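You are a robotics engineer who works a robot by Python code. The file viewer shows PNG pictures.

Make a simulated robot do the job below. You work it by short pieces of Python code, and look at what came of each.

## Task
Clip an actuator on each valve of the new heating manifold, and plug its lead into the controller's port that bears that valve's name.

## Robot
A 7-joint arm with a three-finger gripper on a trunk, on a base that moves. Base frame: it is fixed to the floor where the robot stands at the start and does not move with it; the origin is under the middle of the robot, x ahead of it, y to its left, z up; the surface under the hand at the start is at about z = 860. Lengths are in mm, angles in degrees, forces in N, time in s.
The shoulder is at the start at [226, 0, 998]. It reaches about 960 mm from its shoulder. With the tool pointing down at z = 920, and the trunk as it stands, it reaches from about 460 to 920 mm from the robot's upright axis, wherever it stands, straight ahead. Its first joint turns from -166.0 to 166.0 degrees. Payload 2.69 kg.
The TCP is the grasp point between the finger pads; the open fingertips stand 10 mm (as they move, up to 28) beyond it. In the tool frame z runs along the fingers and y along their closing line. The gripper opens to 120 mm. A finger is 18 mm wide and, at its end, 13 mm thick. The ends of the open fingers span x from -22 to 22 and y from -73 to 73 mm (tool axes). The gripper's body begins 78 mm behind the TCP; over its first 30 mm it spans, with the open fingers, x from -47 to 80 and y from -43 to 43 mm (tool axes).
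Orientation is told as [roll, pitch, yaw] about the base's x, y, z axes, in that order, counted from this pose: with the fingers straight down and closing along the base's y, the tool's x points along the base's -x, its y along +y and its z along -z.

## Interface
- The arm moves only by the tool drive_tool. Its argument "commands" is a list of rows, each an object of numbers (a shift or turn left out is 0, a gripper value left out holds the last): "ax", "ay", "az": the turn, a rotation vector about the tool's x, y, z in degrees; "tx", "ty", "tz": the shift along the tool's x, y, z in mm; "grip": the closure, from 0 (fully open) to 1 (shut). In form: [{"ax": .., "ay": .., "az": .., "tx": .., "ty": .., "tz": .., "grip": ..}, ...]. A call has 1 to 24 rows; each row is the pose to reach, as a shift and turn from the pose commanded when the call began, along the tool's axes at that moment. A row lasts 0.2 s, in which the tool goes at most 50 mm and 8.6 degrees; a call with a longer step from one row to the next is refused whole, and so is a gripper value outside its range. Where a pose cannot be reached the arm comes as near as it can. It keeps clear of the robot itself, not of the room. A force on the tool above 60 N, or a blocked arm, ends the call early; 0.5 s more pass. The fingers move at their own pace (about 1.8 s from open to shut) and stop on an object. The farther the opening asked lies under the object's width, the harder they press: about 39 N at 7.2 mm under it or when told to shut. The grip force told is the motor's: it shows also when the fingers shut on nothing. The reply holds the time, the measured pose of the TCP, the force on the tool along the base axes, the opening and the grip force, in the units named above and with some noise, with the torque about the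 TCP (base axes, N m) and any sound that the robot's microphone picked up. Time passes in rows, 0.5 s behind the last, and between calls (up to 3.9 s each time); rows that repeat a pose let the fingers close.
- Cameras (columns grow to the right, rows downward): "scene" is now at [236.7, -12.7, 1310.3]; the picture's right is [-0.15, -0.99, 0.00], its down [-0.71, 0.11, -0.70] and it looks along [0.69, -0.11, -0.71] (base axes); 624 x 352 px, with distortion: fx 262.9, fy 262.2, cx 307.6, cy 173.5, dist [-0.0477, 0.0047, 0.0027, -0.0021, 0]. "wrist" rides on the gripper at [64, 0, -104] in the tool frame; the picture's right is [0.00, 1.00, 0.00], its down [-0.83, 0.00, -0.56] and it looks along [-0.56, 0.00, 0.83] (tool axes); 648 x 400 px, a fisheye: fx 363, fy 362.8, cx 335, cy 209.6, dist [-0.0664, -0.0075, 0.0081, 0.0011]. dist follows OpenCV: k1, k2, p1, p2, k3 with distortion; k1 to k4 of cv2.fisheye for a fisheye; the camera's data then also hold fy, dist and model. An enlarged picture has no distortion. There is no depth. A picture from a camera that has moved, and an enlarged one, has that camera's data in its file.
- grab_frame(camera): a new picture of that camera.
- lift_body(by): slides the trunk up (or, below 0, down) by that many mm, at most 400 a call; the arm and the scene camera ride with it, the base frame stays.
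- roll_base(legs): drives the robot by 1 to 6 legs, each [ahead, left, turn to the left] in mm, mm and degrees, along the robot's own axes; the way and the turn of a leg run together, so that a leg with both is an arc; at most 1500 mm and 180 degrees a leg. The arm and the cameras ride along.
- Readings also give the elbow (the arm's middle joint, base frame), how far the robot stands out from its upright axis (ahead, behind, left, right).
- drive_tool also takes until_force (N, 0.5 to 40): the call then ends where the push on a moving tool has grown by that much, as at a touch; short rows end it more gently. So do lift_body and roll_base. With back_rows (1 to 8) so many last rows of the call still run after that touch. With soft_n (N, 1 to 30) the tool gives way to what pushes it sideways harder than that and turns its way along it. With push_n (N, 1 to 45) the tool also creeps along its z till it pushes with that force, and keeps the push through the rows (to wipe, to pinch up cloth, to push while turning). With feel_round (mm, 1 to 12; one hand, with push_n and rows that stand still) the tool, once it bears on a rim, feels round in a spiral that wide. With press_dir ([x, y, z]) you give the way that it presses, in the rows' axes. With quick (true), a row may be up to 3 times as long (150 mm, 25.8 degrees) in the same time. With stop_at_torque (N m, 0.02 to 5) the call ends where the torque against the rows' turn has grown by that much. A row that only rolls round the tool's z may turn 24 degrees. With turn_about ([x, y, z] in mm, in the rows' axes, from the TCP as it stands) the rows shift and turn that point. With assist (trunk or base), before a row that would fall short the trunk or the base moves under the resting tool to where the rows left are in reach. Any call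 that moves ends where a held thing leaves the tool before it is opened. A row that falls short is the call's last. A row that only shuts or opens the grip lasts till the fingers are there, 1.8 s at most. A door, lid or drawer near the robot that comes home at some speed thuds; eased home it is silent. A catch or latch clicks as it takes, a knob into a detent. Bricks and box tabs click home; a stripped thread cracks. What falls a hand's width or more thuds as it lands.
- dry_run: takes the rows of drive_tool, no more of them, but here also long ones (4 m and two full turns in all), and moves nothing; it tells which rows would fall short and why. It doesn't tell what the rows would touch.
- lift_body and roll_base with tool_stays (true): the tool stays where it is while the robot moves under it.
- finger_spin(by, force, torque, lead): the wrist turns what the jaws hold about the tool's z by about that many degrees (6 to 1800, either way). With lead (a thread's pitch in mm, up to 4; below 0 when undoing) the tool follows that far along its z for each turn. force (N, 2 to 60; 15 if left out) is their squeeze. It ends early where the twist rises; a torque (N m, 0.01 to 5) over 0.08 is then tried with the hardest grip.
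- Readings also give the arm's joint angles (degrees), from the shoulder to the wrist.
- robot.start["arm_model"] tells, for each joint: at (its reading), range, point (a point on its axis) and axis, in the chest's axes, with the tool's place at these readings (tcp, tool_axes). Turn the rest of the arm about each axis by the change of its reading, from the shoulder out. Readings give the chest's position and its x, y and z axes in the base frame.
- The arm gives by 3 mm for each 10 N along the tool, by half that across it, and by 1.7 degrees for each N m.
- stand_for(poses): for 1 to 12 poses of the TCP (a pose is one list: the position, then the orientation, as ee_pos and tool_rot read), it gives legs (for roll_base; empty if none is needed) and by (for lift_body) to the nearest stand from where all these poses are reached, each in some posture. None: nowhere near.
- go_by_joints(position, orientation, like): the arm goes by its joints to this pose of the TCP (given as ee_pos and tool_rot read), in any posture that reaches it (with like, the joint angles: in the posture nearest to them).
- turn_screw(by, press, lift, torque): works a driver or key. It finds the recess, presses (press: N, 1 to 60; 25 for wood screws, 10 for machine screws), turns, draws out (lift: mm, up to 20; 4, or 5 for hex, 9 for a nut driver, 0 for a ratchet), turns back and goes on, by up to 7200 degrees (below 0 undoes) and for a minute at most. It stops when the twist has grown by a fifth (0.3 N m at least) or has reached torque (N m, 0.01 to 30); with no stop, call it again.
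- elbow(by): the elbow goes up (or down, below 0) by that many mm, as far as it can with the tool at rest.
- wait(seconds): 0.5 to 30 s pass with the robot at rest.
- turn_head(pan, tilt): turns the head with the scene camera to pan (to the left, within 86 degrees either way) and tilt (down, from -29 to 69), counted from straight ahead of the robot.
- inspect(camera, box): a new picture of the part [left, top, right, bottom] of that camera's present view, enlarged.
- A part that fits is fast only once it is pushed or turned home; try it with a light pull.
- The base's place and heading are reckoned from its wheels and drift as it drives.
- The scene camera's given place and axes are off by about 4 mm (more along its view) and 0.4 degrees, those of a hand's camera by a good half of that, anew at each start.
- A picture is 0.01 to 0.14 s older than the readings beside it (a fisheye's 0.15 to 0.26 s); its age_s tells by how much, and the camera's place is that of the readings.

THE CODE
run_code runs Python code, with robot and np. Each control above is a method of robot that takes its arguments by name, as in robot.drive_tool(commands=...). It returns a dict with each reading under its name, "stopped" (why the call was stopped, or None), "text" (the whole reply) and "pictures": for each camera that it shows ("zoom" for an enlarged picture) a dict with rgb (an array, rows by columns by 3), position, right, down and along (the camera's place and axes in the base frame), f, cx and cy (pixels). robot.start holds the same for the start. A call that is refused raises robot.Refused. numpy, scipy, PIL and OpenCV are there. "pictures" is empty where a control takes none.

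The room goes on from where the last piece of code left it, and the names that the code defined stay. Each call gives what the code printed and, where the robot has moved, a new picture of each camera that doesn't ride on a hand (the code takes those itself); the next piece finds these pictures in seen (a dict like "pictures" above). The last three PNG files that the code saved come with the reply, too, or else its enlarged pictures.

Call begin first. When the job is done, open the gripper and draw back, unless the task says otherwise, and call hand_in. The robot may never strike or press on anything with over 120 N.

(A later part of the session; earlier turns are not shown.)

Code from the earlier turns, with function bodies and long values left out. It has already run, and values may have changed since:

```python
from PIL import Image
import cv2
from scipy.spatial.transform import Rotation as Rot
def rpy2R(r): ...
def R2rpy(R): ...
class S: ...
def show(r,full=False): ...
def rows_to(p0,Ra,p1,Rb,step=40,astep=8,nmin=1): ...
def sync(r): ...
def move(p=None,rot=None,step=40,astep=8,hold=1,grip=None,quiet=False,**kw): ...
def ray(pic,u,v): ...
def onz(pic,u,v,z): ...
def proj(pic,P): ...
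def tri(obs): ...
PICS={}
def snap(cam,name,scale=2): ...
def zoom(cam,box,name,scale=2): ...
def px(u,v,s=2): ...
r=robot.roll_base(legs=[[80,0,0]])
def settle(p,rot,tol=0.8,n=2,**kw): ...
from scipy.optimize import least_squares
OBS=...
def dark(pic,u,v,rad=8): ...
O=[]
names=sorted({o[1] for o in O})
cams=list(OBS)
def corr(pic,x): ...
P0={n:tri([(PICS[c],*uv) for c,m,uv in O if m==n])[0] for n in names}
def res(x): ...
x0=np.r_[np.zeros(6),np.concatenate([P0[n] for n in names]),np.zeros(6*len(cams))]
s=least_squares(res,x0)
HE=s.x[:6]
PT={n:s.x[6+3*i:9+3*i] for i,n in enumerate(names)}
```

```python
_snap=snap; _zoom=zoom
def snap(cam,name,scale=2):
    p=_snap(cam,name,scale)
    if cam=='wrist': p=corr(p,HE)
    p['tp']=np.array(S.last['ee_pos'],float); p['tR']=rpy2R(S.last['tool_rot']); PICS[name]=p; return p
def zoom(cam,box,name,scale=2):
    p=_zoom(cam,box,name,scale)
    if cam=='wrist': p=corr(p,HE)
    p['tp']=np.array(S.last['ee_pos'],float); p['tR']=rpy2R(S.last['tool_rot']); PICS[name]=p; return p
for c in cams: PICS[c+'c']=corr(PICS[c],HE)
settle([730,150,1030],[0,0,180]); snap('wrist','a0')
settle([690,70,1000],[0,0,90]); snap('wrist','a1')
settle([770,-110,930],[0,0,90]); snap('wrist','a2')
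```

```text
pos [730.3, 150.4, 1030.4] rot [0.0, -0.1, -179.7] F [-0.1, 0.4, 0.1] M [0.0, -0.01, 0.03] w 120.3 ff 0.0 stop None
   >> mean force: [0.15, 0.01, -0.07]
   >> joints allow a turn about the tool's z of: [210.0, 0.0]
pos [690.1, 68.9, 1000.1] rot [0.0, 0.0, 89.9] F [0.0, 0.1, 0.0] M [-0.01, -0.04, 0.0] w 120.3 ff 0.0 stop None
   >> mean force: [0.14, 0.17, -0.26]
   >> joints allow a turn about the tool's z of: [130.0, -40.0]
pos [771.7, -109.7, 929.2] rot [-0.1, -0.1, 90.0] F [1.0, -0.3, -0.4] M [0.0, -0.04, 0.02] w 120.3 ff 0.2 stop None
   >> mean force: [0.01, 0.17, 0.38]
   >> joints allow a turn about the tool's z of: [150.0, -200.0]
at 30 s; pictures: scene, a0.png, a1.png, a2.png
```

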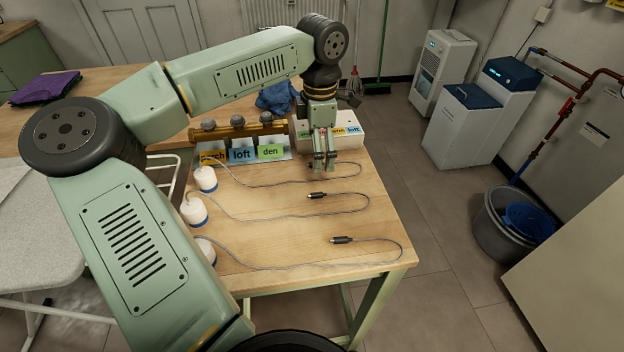

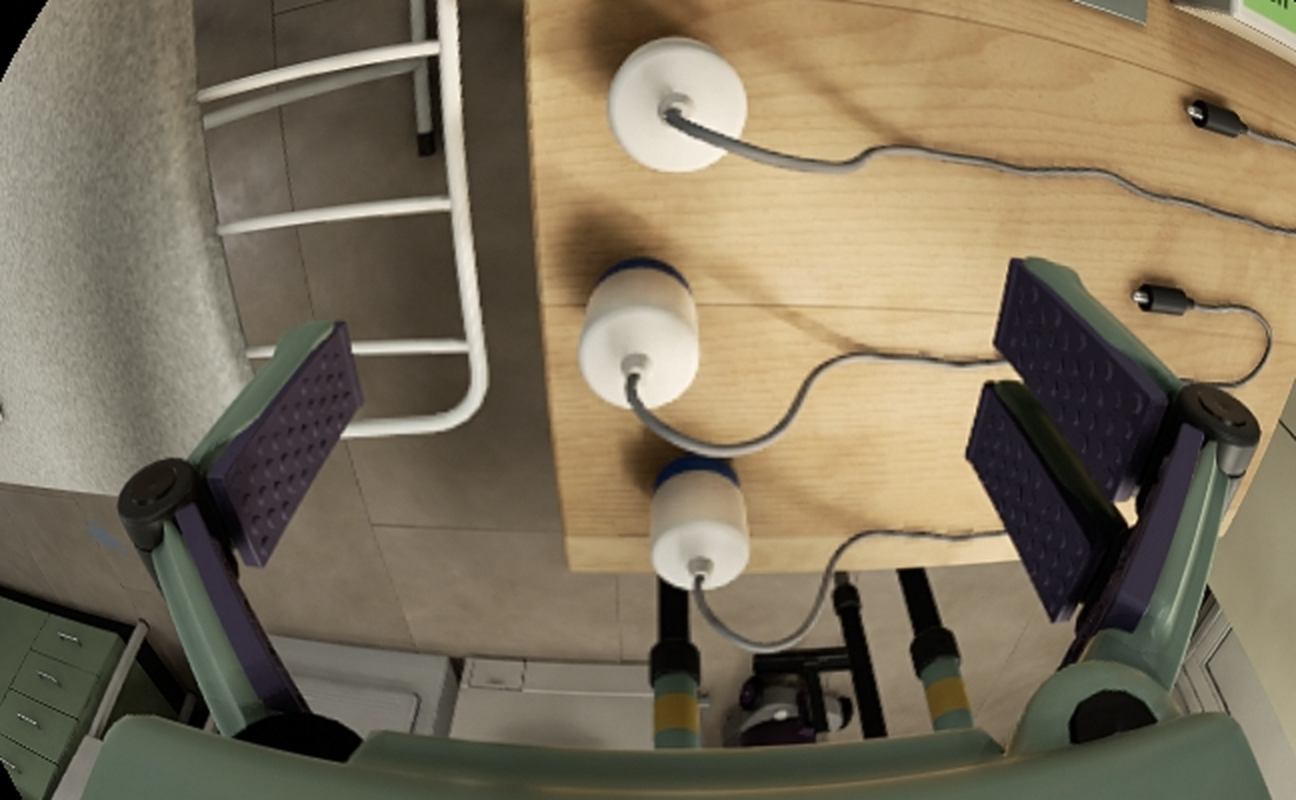

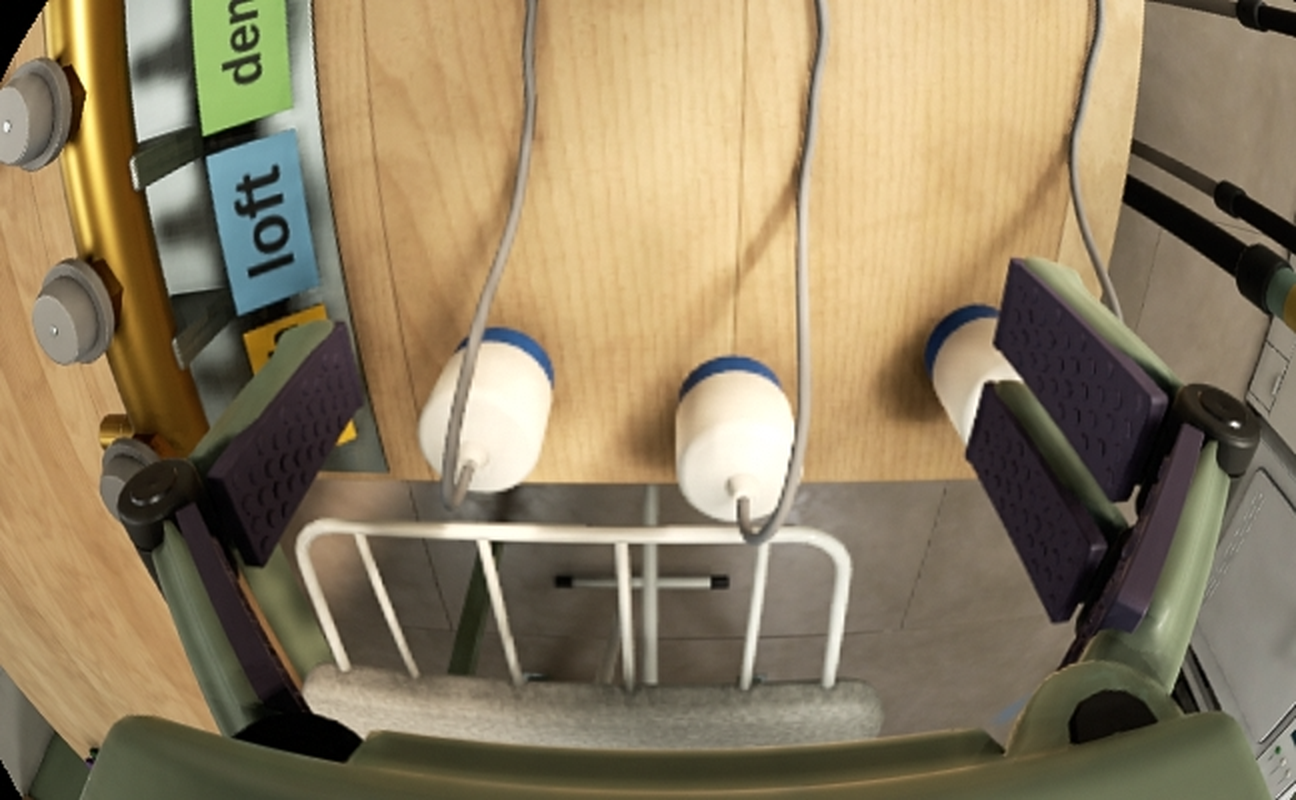

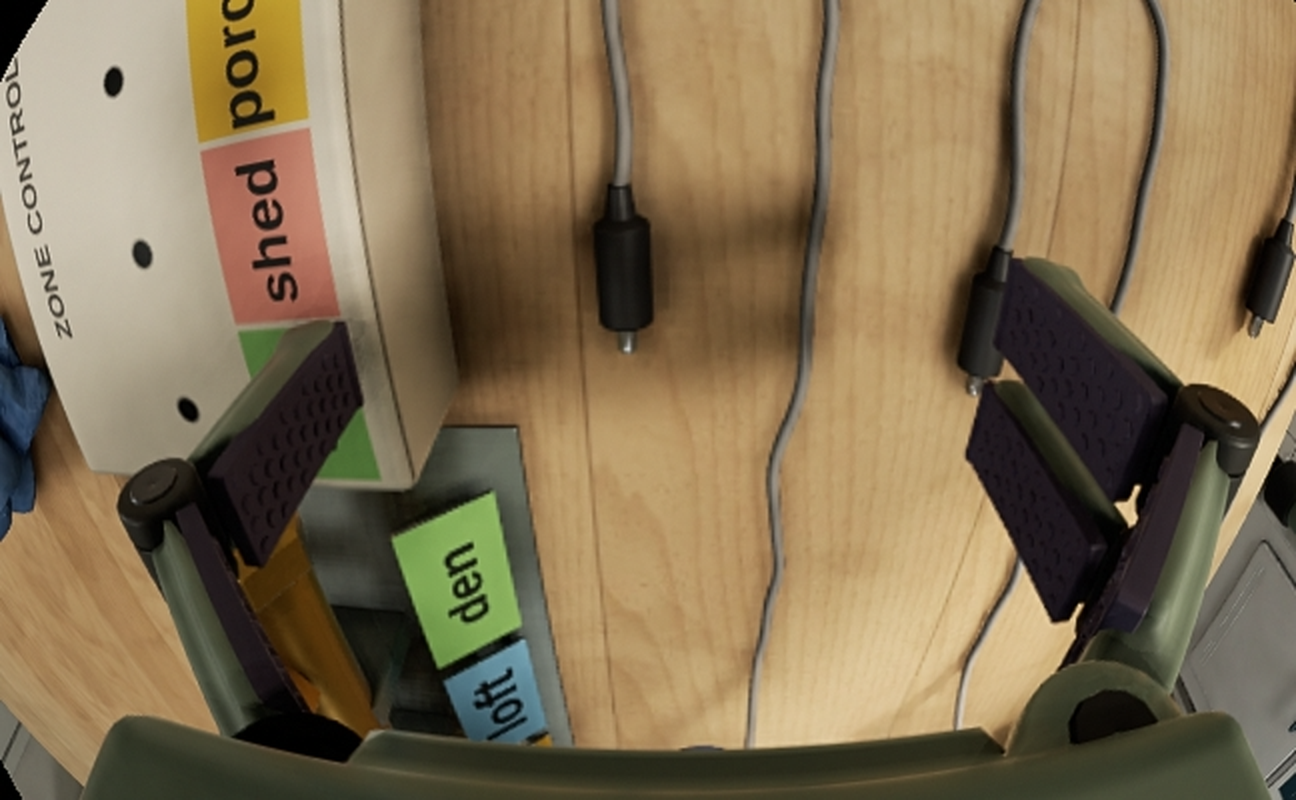

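```python
a0,a1,a2=PICS['a0'],PICS['a1'],PICS['a2']
def T(*obs): return tri([(PICS[n],*px(u,v)) for n,u,v in obs])
def Z(n,u,v,z): return onz(PICS[n],*px(u,v),z)
print('C boot top',T(('a0',674,114),('a1',469,463),('c5c',393,520)))
print('B boot top',T(('a0',633,377),('a1',742,497),('c5c',415,657)))
print('A boot top',Z('a0',699,579,925))
print('arch C',T(('a0',745,153),('a1',449,455)))
for z in (912,915,918): print(z,Z('a0',608,105,z),Z('a0',747,105,z),Z('a0',677,37,z),Z('a0',677,172,z))
print('plug',[Z('a2',u,v,867.5) for u,v in [(627,352),(626,325),(622,225),(620,186),(596,270),(653,270)]])
print('ctrl corners',Z('c3c',832,66,912),Z('c3c',452,70,912),Z('c3c',788,507,912),Z('c3c',504,505,912))
print('valve',[Z('c5c',u,v,z) for u,v,z in [(492,212,954),(589,212,954),(477,198,942),(617,198,942)]])
def circ(c,r,z): 
    t=np.linspace(0,2*np.pi,40); return np.stack([c[0]+r*np.cos(t),c[1]+r*np.sin(t),z+0*t],1)
def overlay(name,curves,out='ov.png',scale=2,crop=None):
    p=PICS[name]; im=np.array(Image.fromarray(p['rgb']).resize((p['rgb'].shape[1]*scale,p['rgb'].shape[0]*scale),Image.LANCZOS))
    for c in curves:
        uv=(proj(p,c)+.5)*scale-.5
        if len(uv)==1: cv2.drawMarker(im,tuple(int(round(a)) for a in uv[0]),(255,0,0),cv2.MARKER_CROSS,10,1)
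        else: cv2.polylines(im,[np.round(uv*16).astype(np.int32)],False,(255,0,0),1,cv2.LINE_AA,4)
    if crop: im=im[crop[1]:crop[3],crop[0]:crop[2]]
    Image.fromarray(im).save(out)
settle([740,-60,1000],[0,0,90])
for g in (0.3,0.5,0.7,0.8,0.9):
    r=move(grip=g,hold=4,quiet=True); print(g,r['gripper_width'])
    if g in(0.5,0.8): snap('wrist','g%d'%(g*10))
zoom('scene',[280,90,380,190],'zg')
```

```text
C boot top (array([754.77, 148.  , 918.88]), [0.49, 0.41, 0.65])
B boot top (array([663.92, 160.49, 920.39]), [0.03, 0.57, 0.6])
A boot top [568.56 134.39 925.  ]
arch C (array([750.13, 127.48, 943.2 ]), [1.88, 1.88])
912 [756.89 167.79 912.  ] [757.53 125.13 912.  ] [779.14 146.94 912.  ] [734.6  146.31 912.  ]
915 [757.35 167.54 915.  ] [757.99 125.46 915.  ] [779.31 146.97 915.  ] [735.36 146.35 915.  ]
918 [757.82 167.3  918.  ] [758.45 125.78 918.  ] [779.48 147.01 918.  ] [736.13 146.4  918.  ]
plug [array([782.27, -81.42, 867.5 ]), array([782.35, -89.31, 867.5 ]), array([ 782.8 , -116.44,  867.5 ]), array([ 783.12, -126.38,  867.5 ]), array([ 789.46, -104.63,  867.5 ]), array([ 775.4 , -104.57,  867.5 ])]
ctrl corners [ 833.03 -244.15  912.  ] [ 950.32 -242.97  912.  ] [831.78 -71.15 912.  ] [948.31 -70.02 912.  ]
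valve [array([890.16,  82.54, 954.  ]), array([889.37,  58.09, 954.  ]), array([890.66,  89.44, 942.  ]), array([889.42,  51.99, 942.  ])]
pos [740.4, -59.9, 999.8] rot [-0.1, 0.0, 90.0] F [0.2, 0.4, 0.1] M [-0.01, 0.02, -0.02] w 120.3 ff 0.2 stop None
   >> mean force: [-0.43, 0.29, 0.41]
   >> joints allow a turn about the tool's z of: [140.0, -200.0]
0.3 83.8
0.5 59.9
0.7 35.7
0.8 24.0
0.9 11.9
at 39 s; pictures: scene, g5.png, g8.png, zg.png
```

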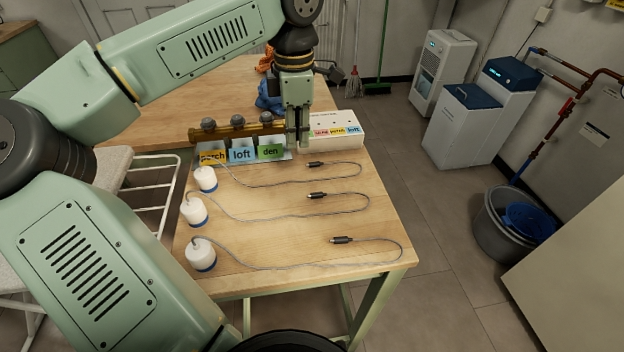

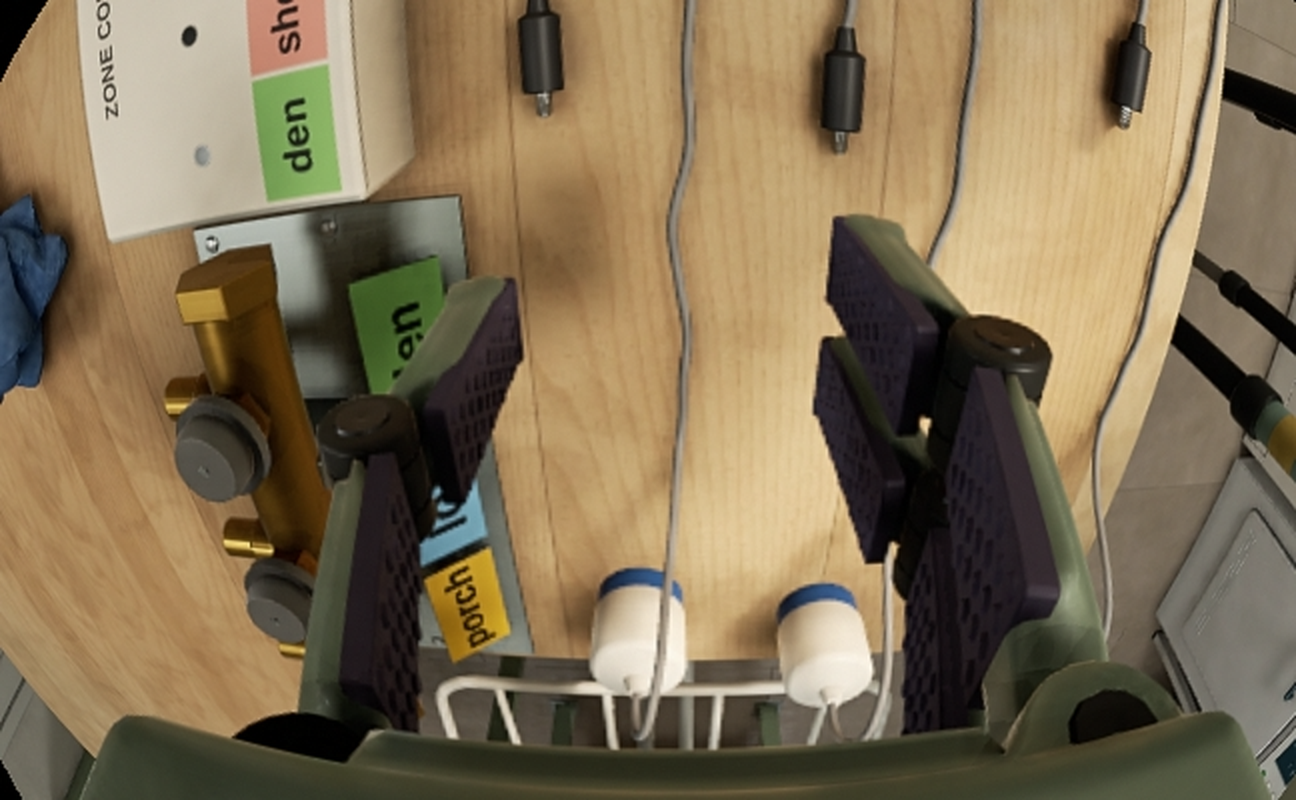

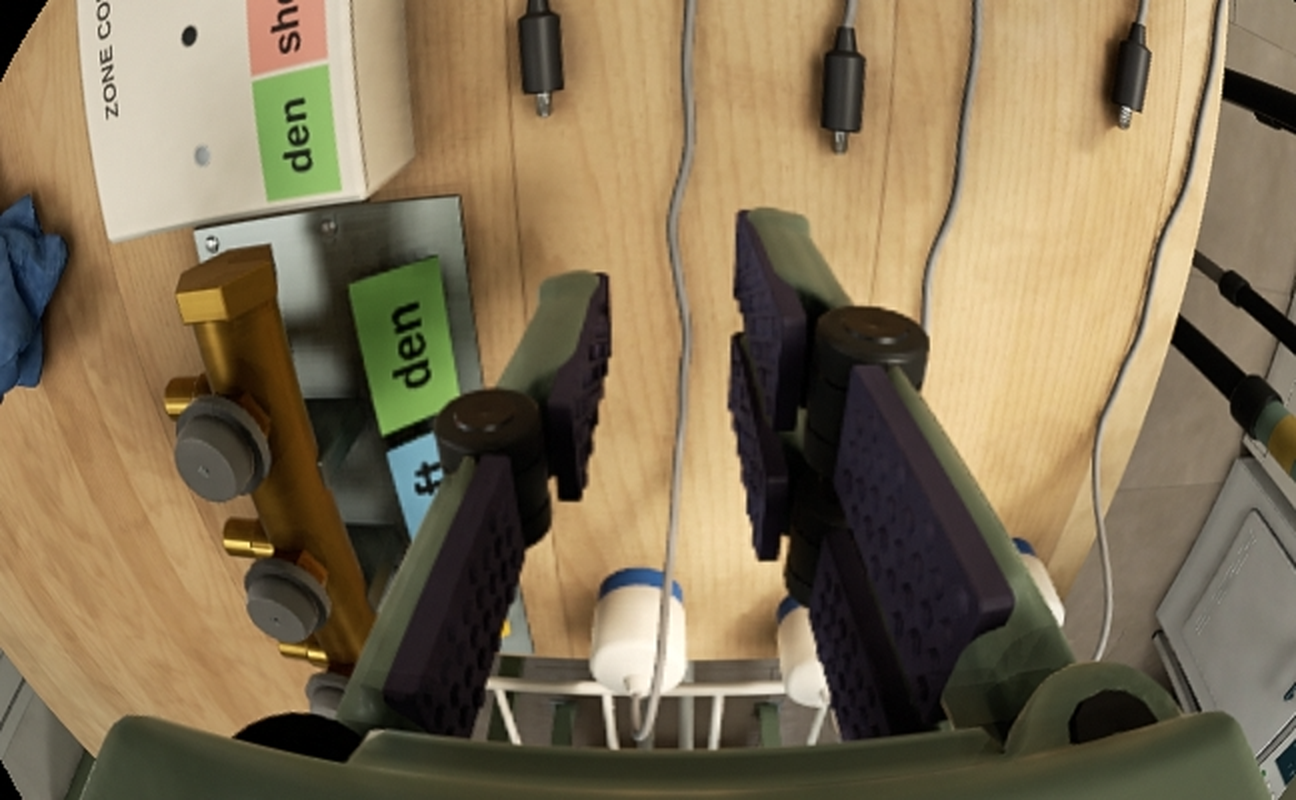

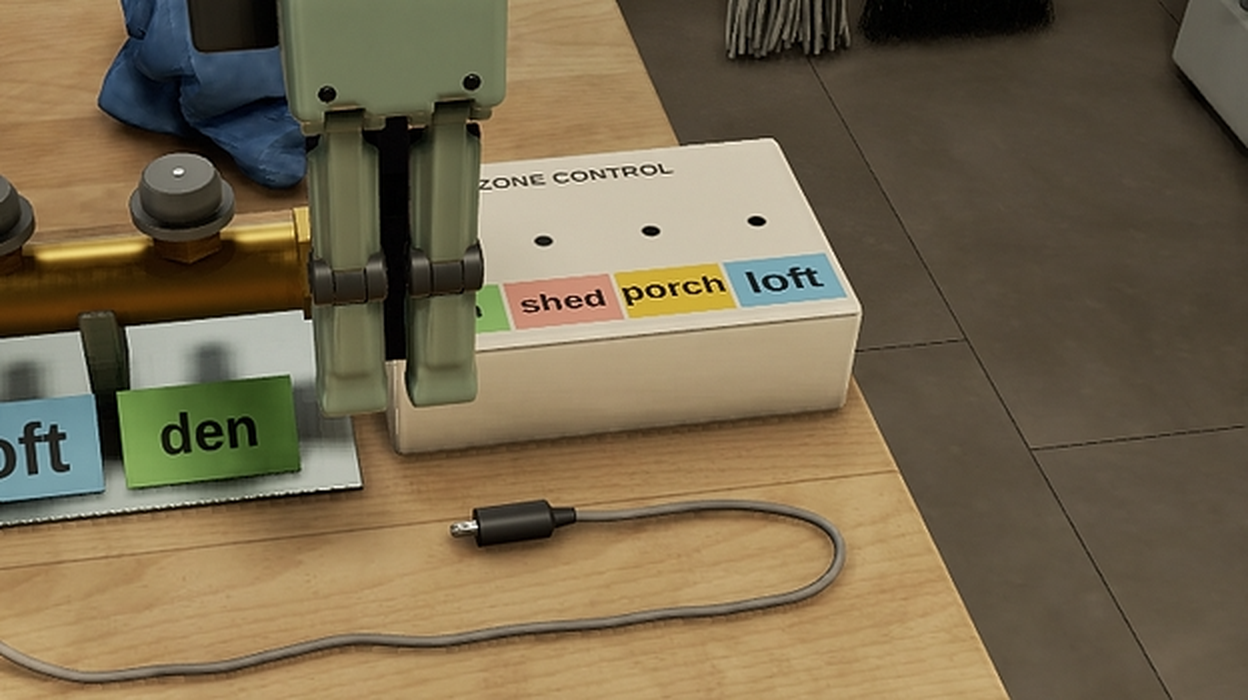

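```python
def tool_ray(name,u,v,s=2):
    p=PICS[name]; o,d=ray(p,*px(u,v,s)); return p['tR'].T@(o-p['tp']),p['tR'].T@d
def on_tool(name,u,v,ax,val,s=2):
    o,d=tool_ray(name,u,v,s); return o+d*(val-o[ax])/d[ax]
print('open',on_tool('a2',345,322,1,-60),on_tool('a2',362,404,1,-60),on_tool('a2',1011,259,1,60),on_tool('a2',966,456,1,60),on_tool('a2',225,478,1,-60))
print('60',on_tool('g5',514,279,1,-30),on_tool('g5',523,357,1,-30),on_tool('g5',834,218,1,30),on_tool('g5',815,411,1,30),on_tool('g5',442,410,1,-30))
print('24 by x',on_tool('g8',608,275,0,9),on_tool('g8',610,352,0,-9),on_tool('g8',738,212,0,22),on_tool('g8',729,405,0,-22),on_tool('g8',570,403,0,9))
print('60 by x',on_tool('g5',514,279,0,9),on_tool('g5',523,357,0,-9),on_tool('g5',834,218,0,22),on_tool('g5',815,411,0,-22),on_tool('g5',442,410,0,9))
print('120 by x',on_tool('a2',345,322,0,9),on_tool('a2',362,404,0,-9),on_tool('a2',1011,259,0,22),on_tool('a2',966,456,0,-22))
ACT={'C':np.array([756.5,146.8]),'B':np.array([665,160.]),'A':np.array([567,134.])}
cur=[]
for k,c in ACT.items(): cur+=[circ(c,22,860),circ(c,22,910)]
overlay('a0',cur,'o1.png',3,(700,0,1300,1000)); overlay('a1',cur,'o2.png',3,(550,400,1600,850))
```

```text
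open [  8.49 -60.     7.96] [ -9.23 -60.     7.27] [23.08 60.    5.19] [-19.09  60.     4.29] [  9.41 -60.   -40.02]
60 [ 11.19 -30.    18.07] [ -6.18 -30.    19.05] [22.15 30.   23.02] [-19.85  30.    20.67] [ 13.95 -30.   -30.91]
24 by x [  9.   -12.69  24.41] [ -9.   -13.01  26.05] [22.   11.98 24.81] [-22.    12.23  26.14] [  9.   -14.55 -21.55]
60 by x [  9.   -31.23  23.31] [ -9.   -31.18  24.14] [22.   30.11 23.48] [-22.    30.81  23.95] [  9.   -32.92 -23.37]
120 by x [  9.   -59.43   6.89] [ -9.   -59.81   6.91] [22.   61.64  8.17] [-22.    62.15   8.16]
at 39 s; pictures: o1.png, o2.png
```

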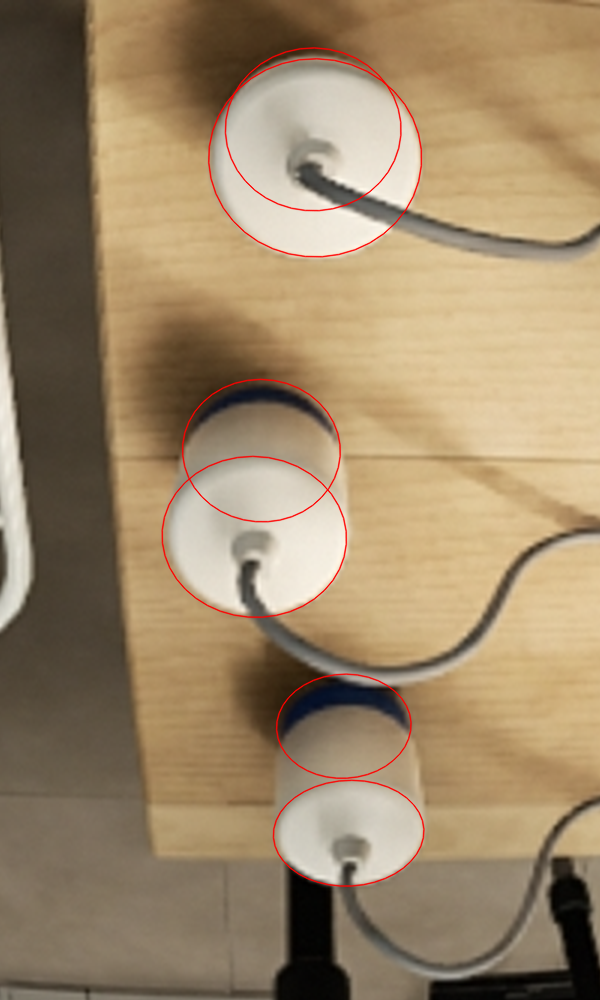

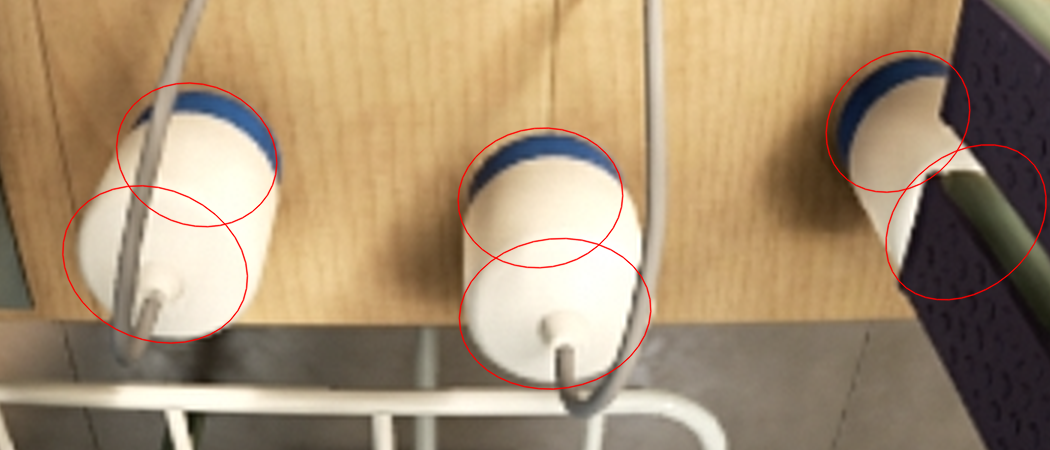

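```python
move(grip=0.4,hold=3,quiet=True)
settle([755.5,147,1000],[0,0,90])
snap('wrist','b0')
overlay('b0',[circ([755.5,147],22,860),circ([755.5,147],22,908)],'o1.png',3,(700,300,1350,900))
settle([755.5,147,950],[0,0,90])
snap('wrist','b1')
overlay('b1',[circ([755.5,147],22,860),circ([755.5,147],22,908)],'b1.png',2)
```

```text
pos [754.1, 147.2, 997.5] rot [0.4, -0.1, 89.5] F [-0.2, 0.0, 0.3] M [-0.02, 0.03, 0.01] w 72.0 ff 0.0 stop None
   >> mean force: [0.09, -0.09, 0.09]
   >> joints allow a turn about the tool's z of: [110.0, -70.0]
pos [754.1, 146.1, 950.8] rot [-0.1, 0.0, 90.0] F [0.0, -0.4, 0.2] M [0.02, 0.02, -0.01] w 72.0 ff 0.1 stop None
   >> mean force: [-0.28, 0.24, 0.28]
   >> joints allow a turn about the tool's z of: [120.0, -100.0]
at 46 s; pictures: scene, b0.png, o1.png, b1.png
```

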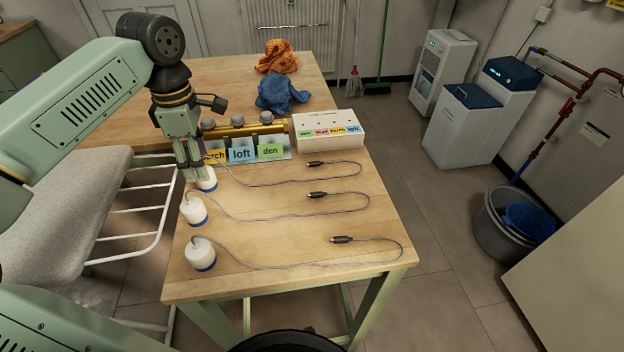

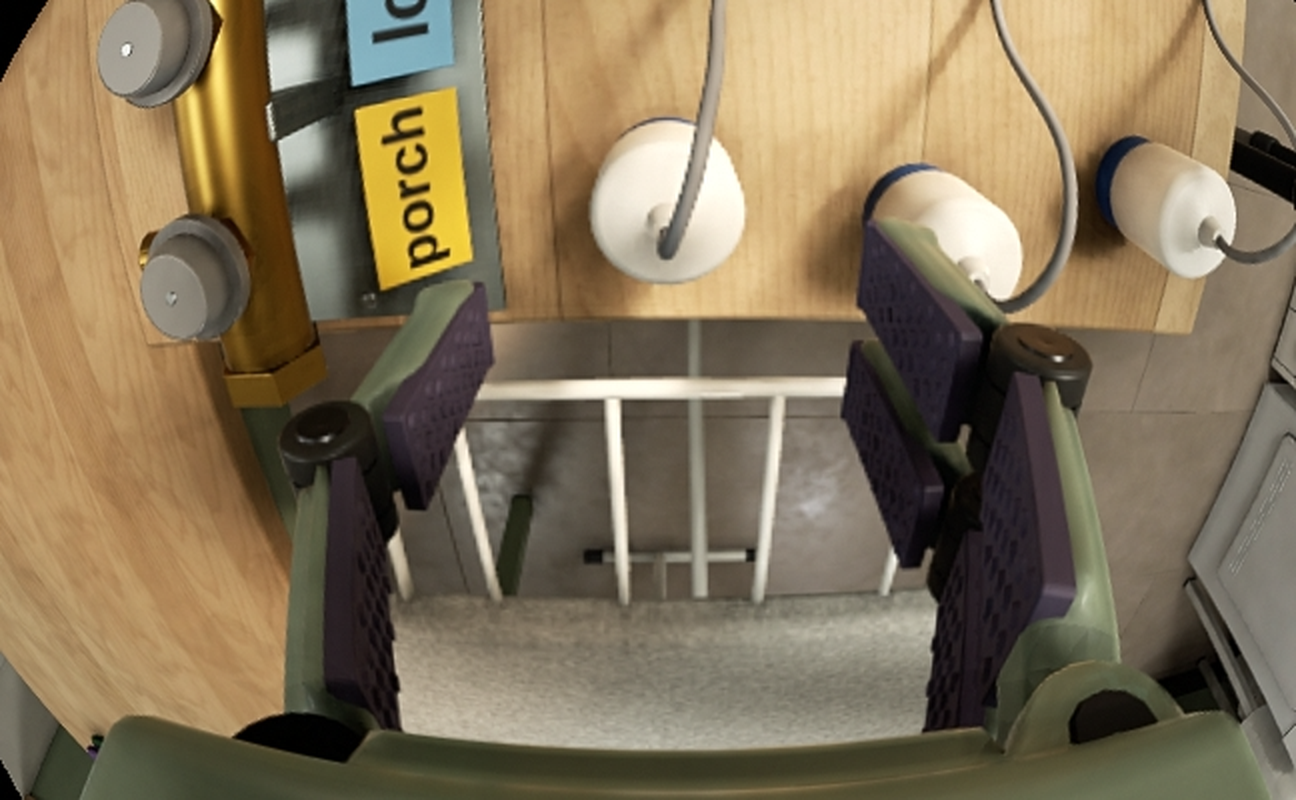

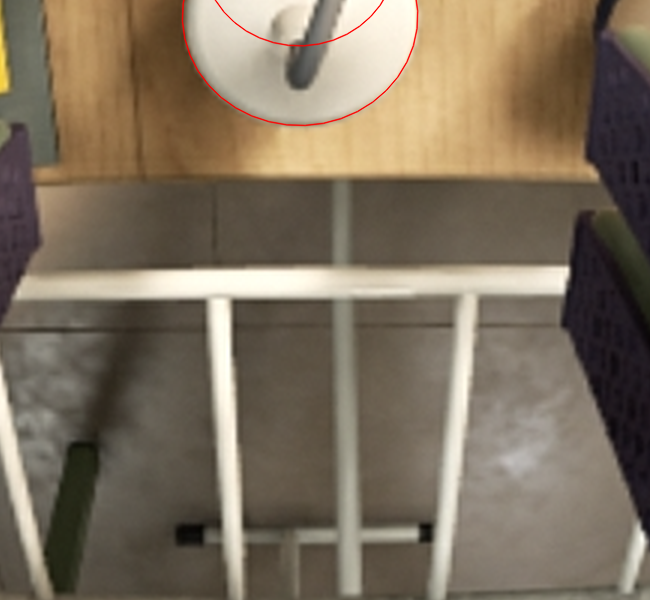

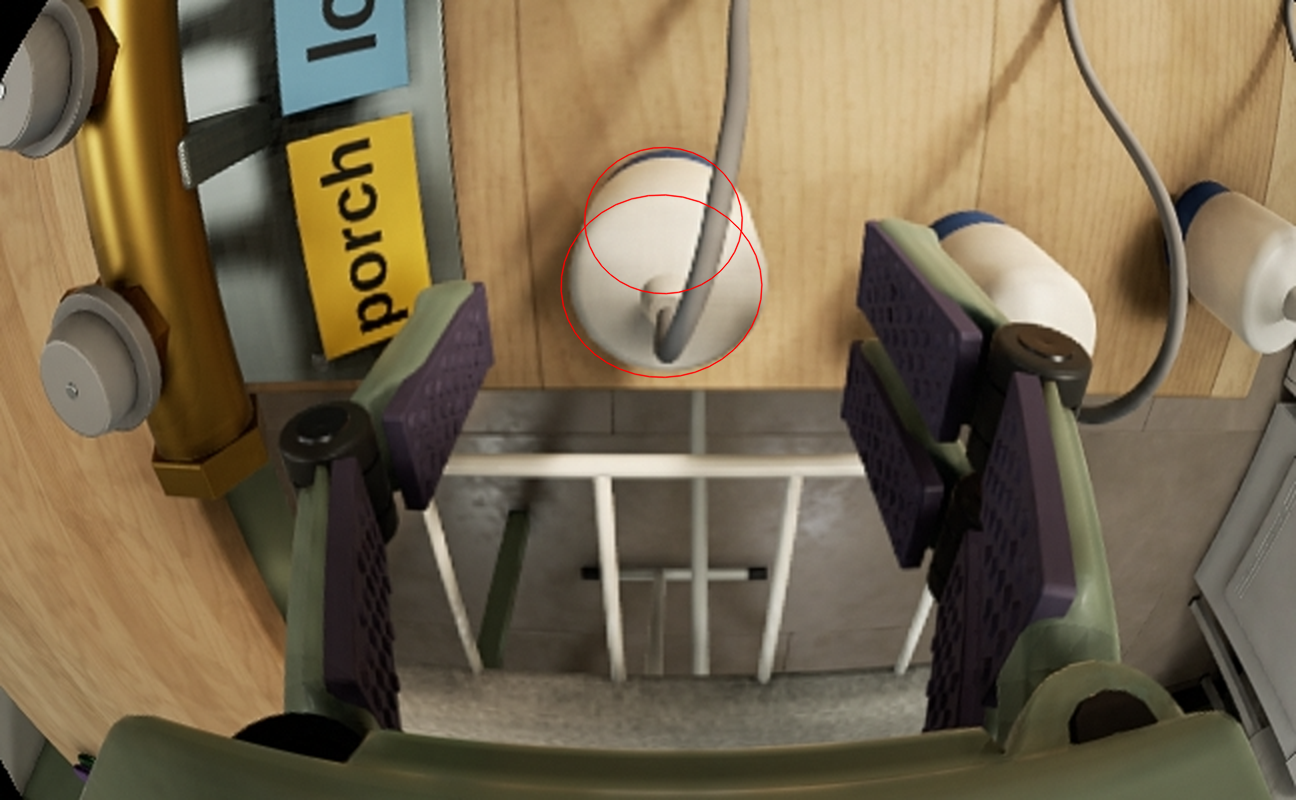

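```python
r=move([754.8,146.8,902],[0,0,90],step=8,hold=3,until_force=6)
print(r['joint angles'],r['chest position'])
for i in range(3):
    r=robot.wait(seconds=0.5); print(r['ee_pos'],r['tool_rot'])
S.last=r
snap('wrist','b2')
```

```text
pos [753.4, 147.8, 901.6] rot [-0.1, 0.0, 90.0] F [0.4, -0.4, 0.7] M [-0.01, -0.02, 0.03] w 72.0 ff 0.0 stop None
   >> mean force: [-0.12, 0.05, -0.11]
   >> joints allow a turn about the tool's z of: [120.0, -150.0]
[-72.7, 101.1, 77.4, 106.1, 75.8, 98.7, 54.3] [207.9, 0.8, 996.0]
[753.4, 147.7, 901.6] [-0.1, 0.0, 90.0]
[753.4, 147.7, 901.6] [-0.1, 0.0, 90.0]
[753.4, 147.7, 901.6] [-0.1, 0.0, 90.0]
at 50 s; pictures: scene, b2.png
```

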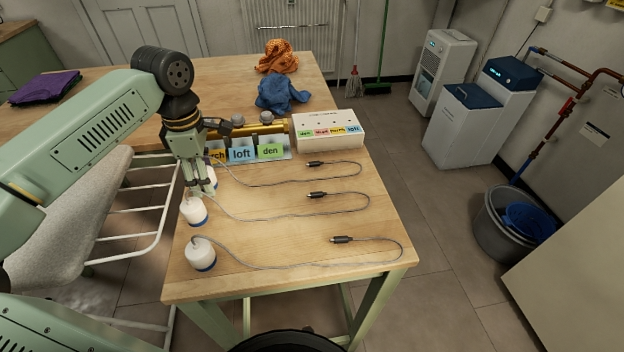

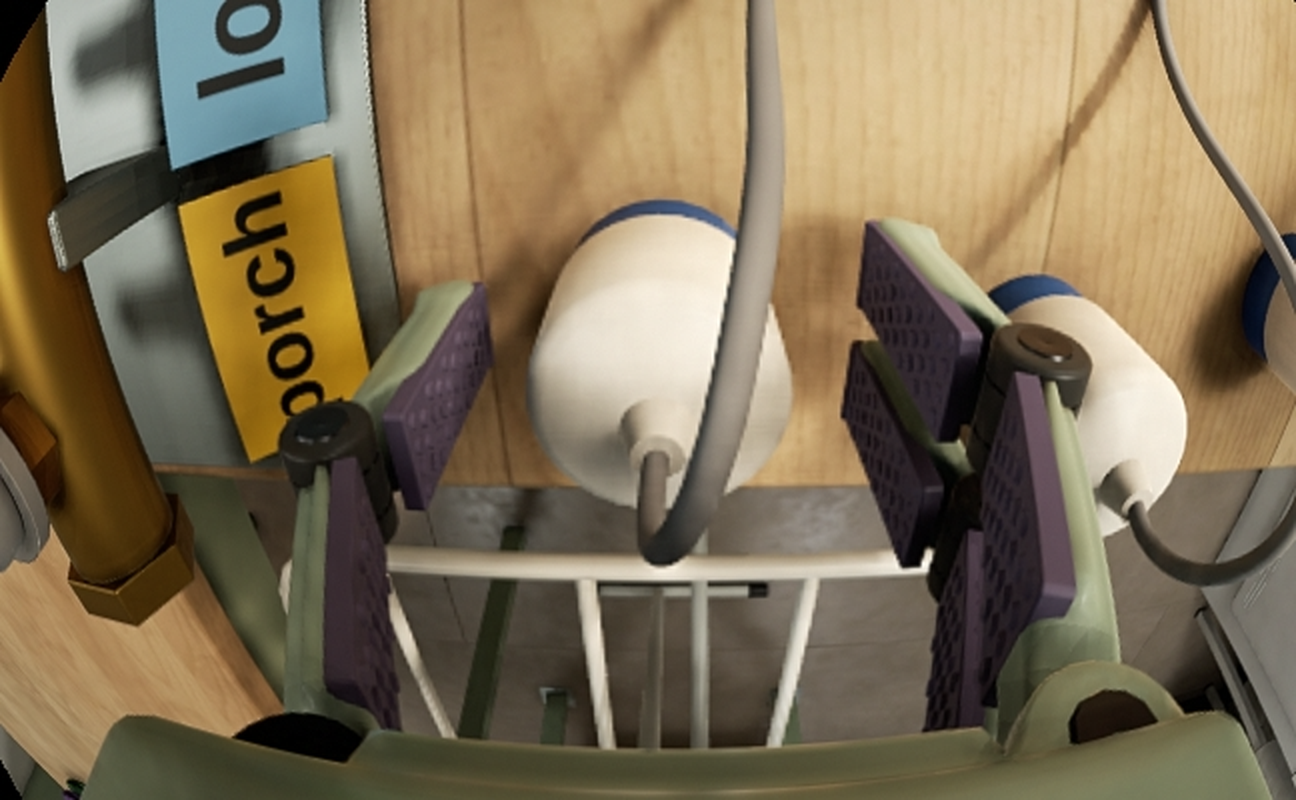

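```python
sync(r)
r=move([754.8,146.8,902],[0,0,90],hold=2)
r=move(grip=0.58,hold=2); r=move(grip=0.75,hold=4)
snap('wrist','b3')
r=move(S.p+[0,0,40],step=10,hold=3)
snap('wrist','b4')
zoom('scene',[160,130,250,210],'zs')
```

```text
pos [754.1, 145.1, 901.6] rot [-0.1, 0.0, 89.9] F [-0.5, 0.3, 0.7] M [0.0, -0.03, 0.01] w 72.0 ff 0.1 stop None
   >> mean force: [0.48, -0.3, 0.0]
   >> joints allow a turn about the tool's z of: [120.0, -150.0]
pos [754.1, 145.1, 901.7] rot [-0.2, 0.0, 90.4] F [0.1, -0.6, 0.0] M [0.0, 0.01, 0.02] w 49.9 ff 0.0 stop None
   >> mean force: [-0.03, 0.05, 0.01]
   >> joints allow a turn about the tool's z of: [120.0, -150.0]
pos [754.2, 145.1, 901.7] rot [-0.2, 0.0, 90.4] F [0.0, -0.1, -0.1] M [0.01, 0.01, 0.02] w 43.5 ff 39.0 stop None
   >> mean force: [0.29, -0.29, -0.03]
   >> joints allow a turn about the tool's z of: [120.0, -150.0]
pos [755.9, 146.2, 943.1] rot [-0.2, 0.0, 90.4] F [1.2, -0.3, -1.7] M [0.01, 0.0, 0.0] w 43.5 ff 38.8 stop None
   >> mean force: [0.19, 0.05, -0.87]
   >> joints allow a turn about the tool's z of: [120.0, -110.0]
at 55 s; pictures: scene, b3.png, b4.png, zs.png
```

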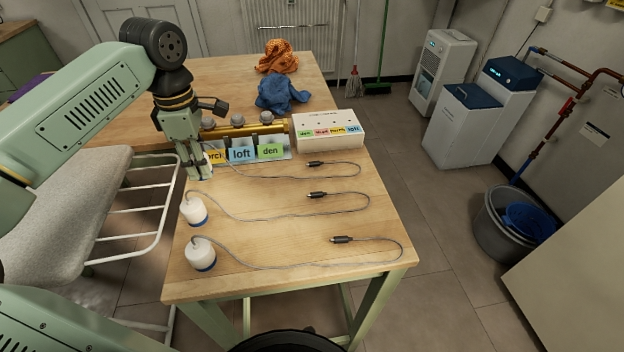

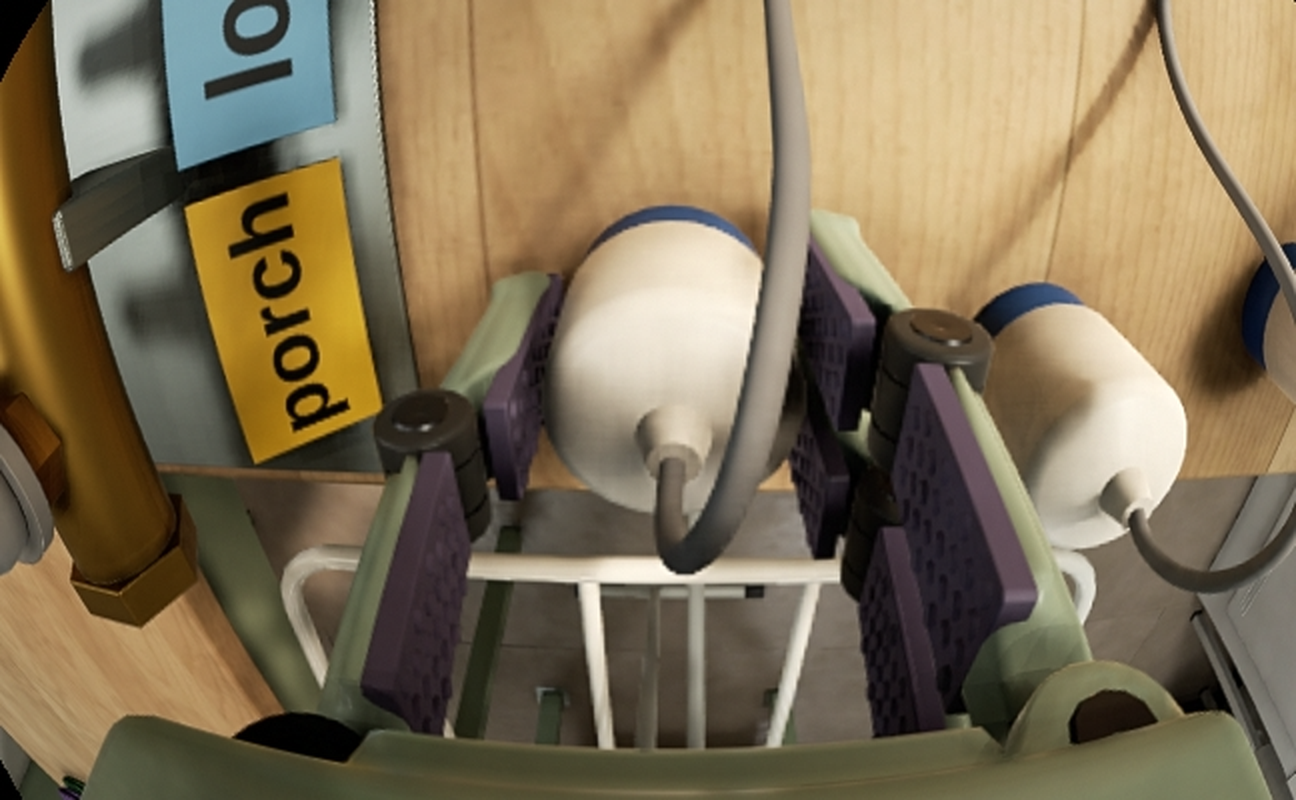

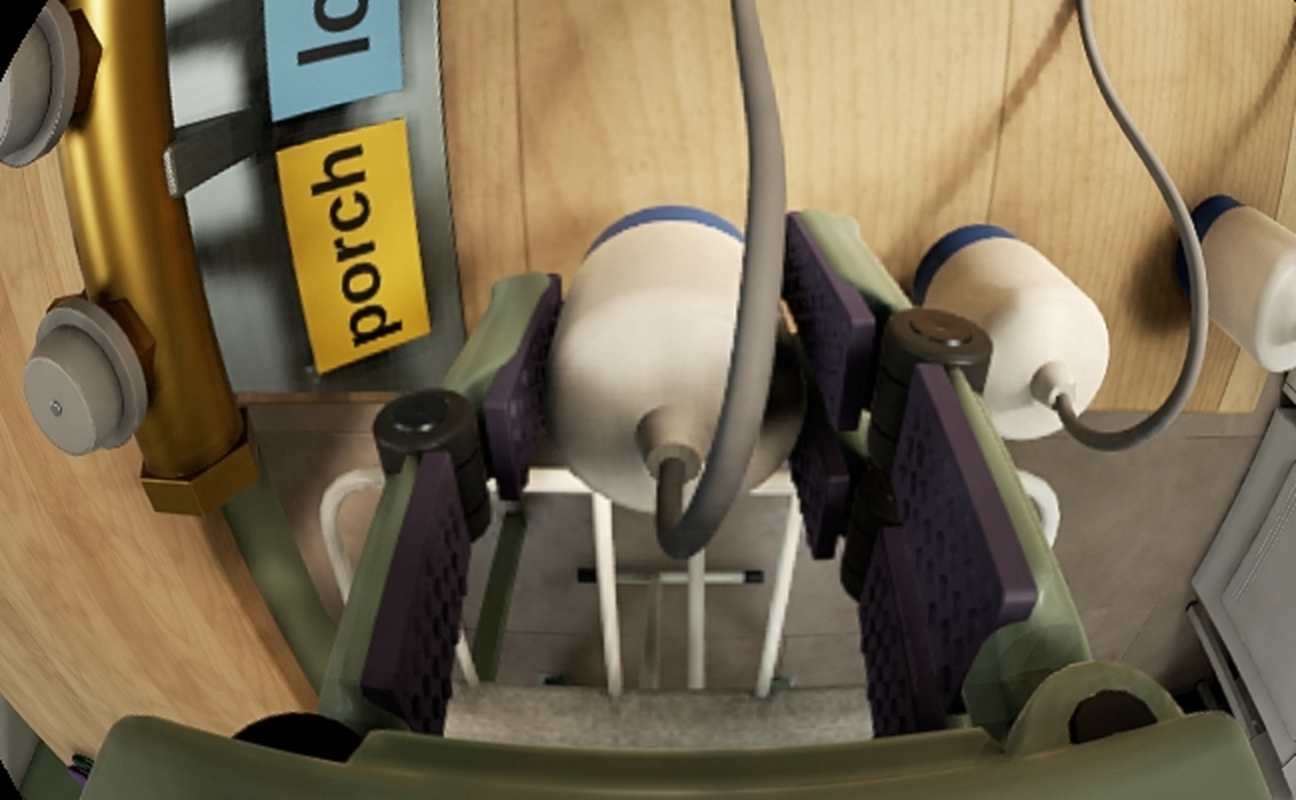

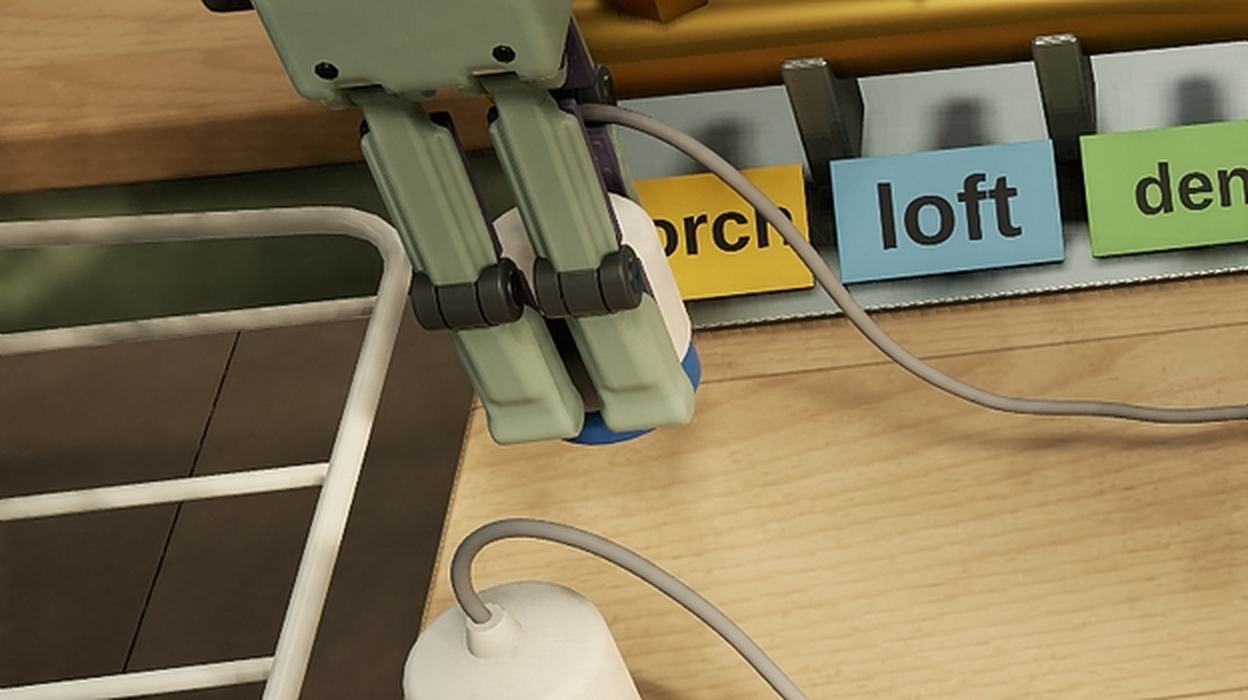

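```python
move([770,140,1020],[0,0,90],step=20,hold=0)
move([830,40,1020],[0,0,90],step=15,hold=0)
r=move([889.9,-1.4,1015],[0,0,90],step=15,hold=3)
snap('wrist','b5')
zoom('scene',[200,70,400,200],'zs')
```

```text
pos [770.4, 138.5, 1020.4] rot [-0.2, -0.1, 90.4] F [-0.2, -0.1, -0.7] M [-0.02, 0.01, 0.02] w 43.5 ff 39.0 stop None
   >> joints allow a turn about the tool's z of: [110.0, -80.0]
pos [831.2, 39.7, 1020.3] rot [-0.2, -0.1, 90.5] F [0.4, 0.0, -0.1] M [0.02, 0.02, -0.01] w 43.5 ff 38.7 stop None
   >> joints allow a turn about the tool's z of: [120.0, -220.0]
pos [890.2, -1.3, 1014.1] rot [-0.2, 0.0, 90.5] F [-0.4, -0.1, -1.1] M [-0.02, 0.01, 0.0] w 43.5 ff 38.9 stop None
   >> mean force: [0.27, 0.27, -1.06]
   >> joints allow a turn about the tool's z of: [120.0, -230.0]
at 60 s; pictures: scene, b5.png, zs.png
```

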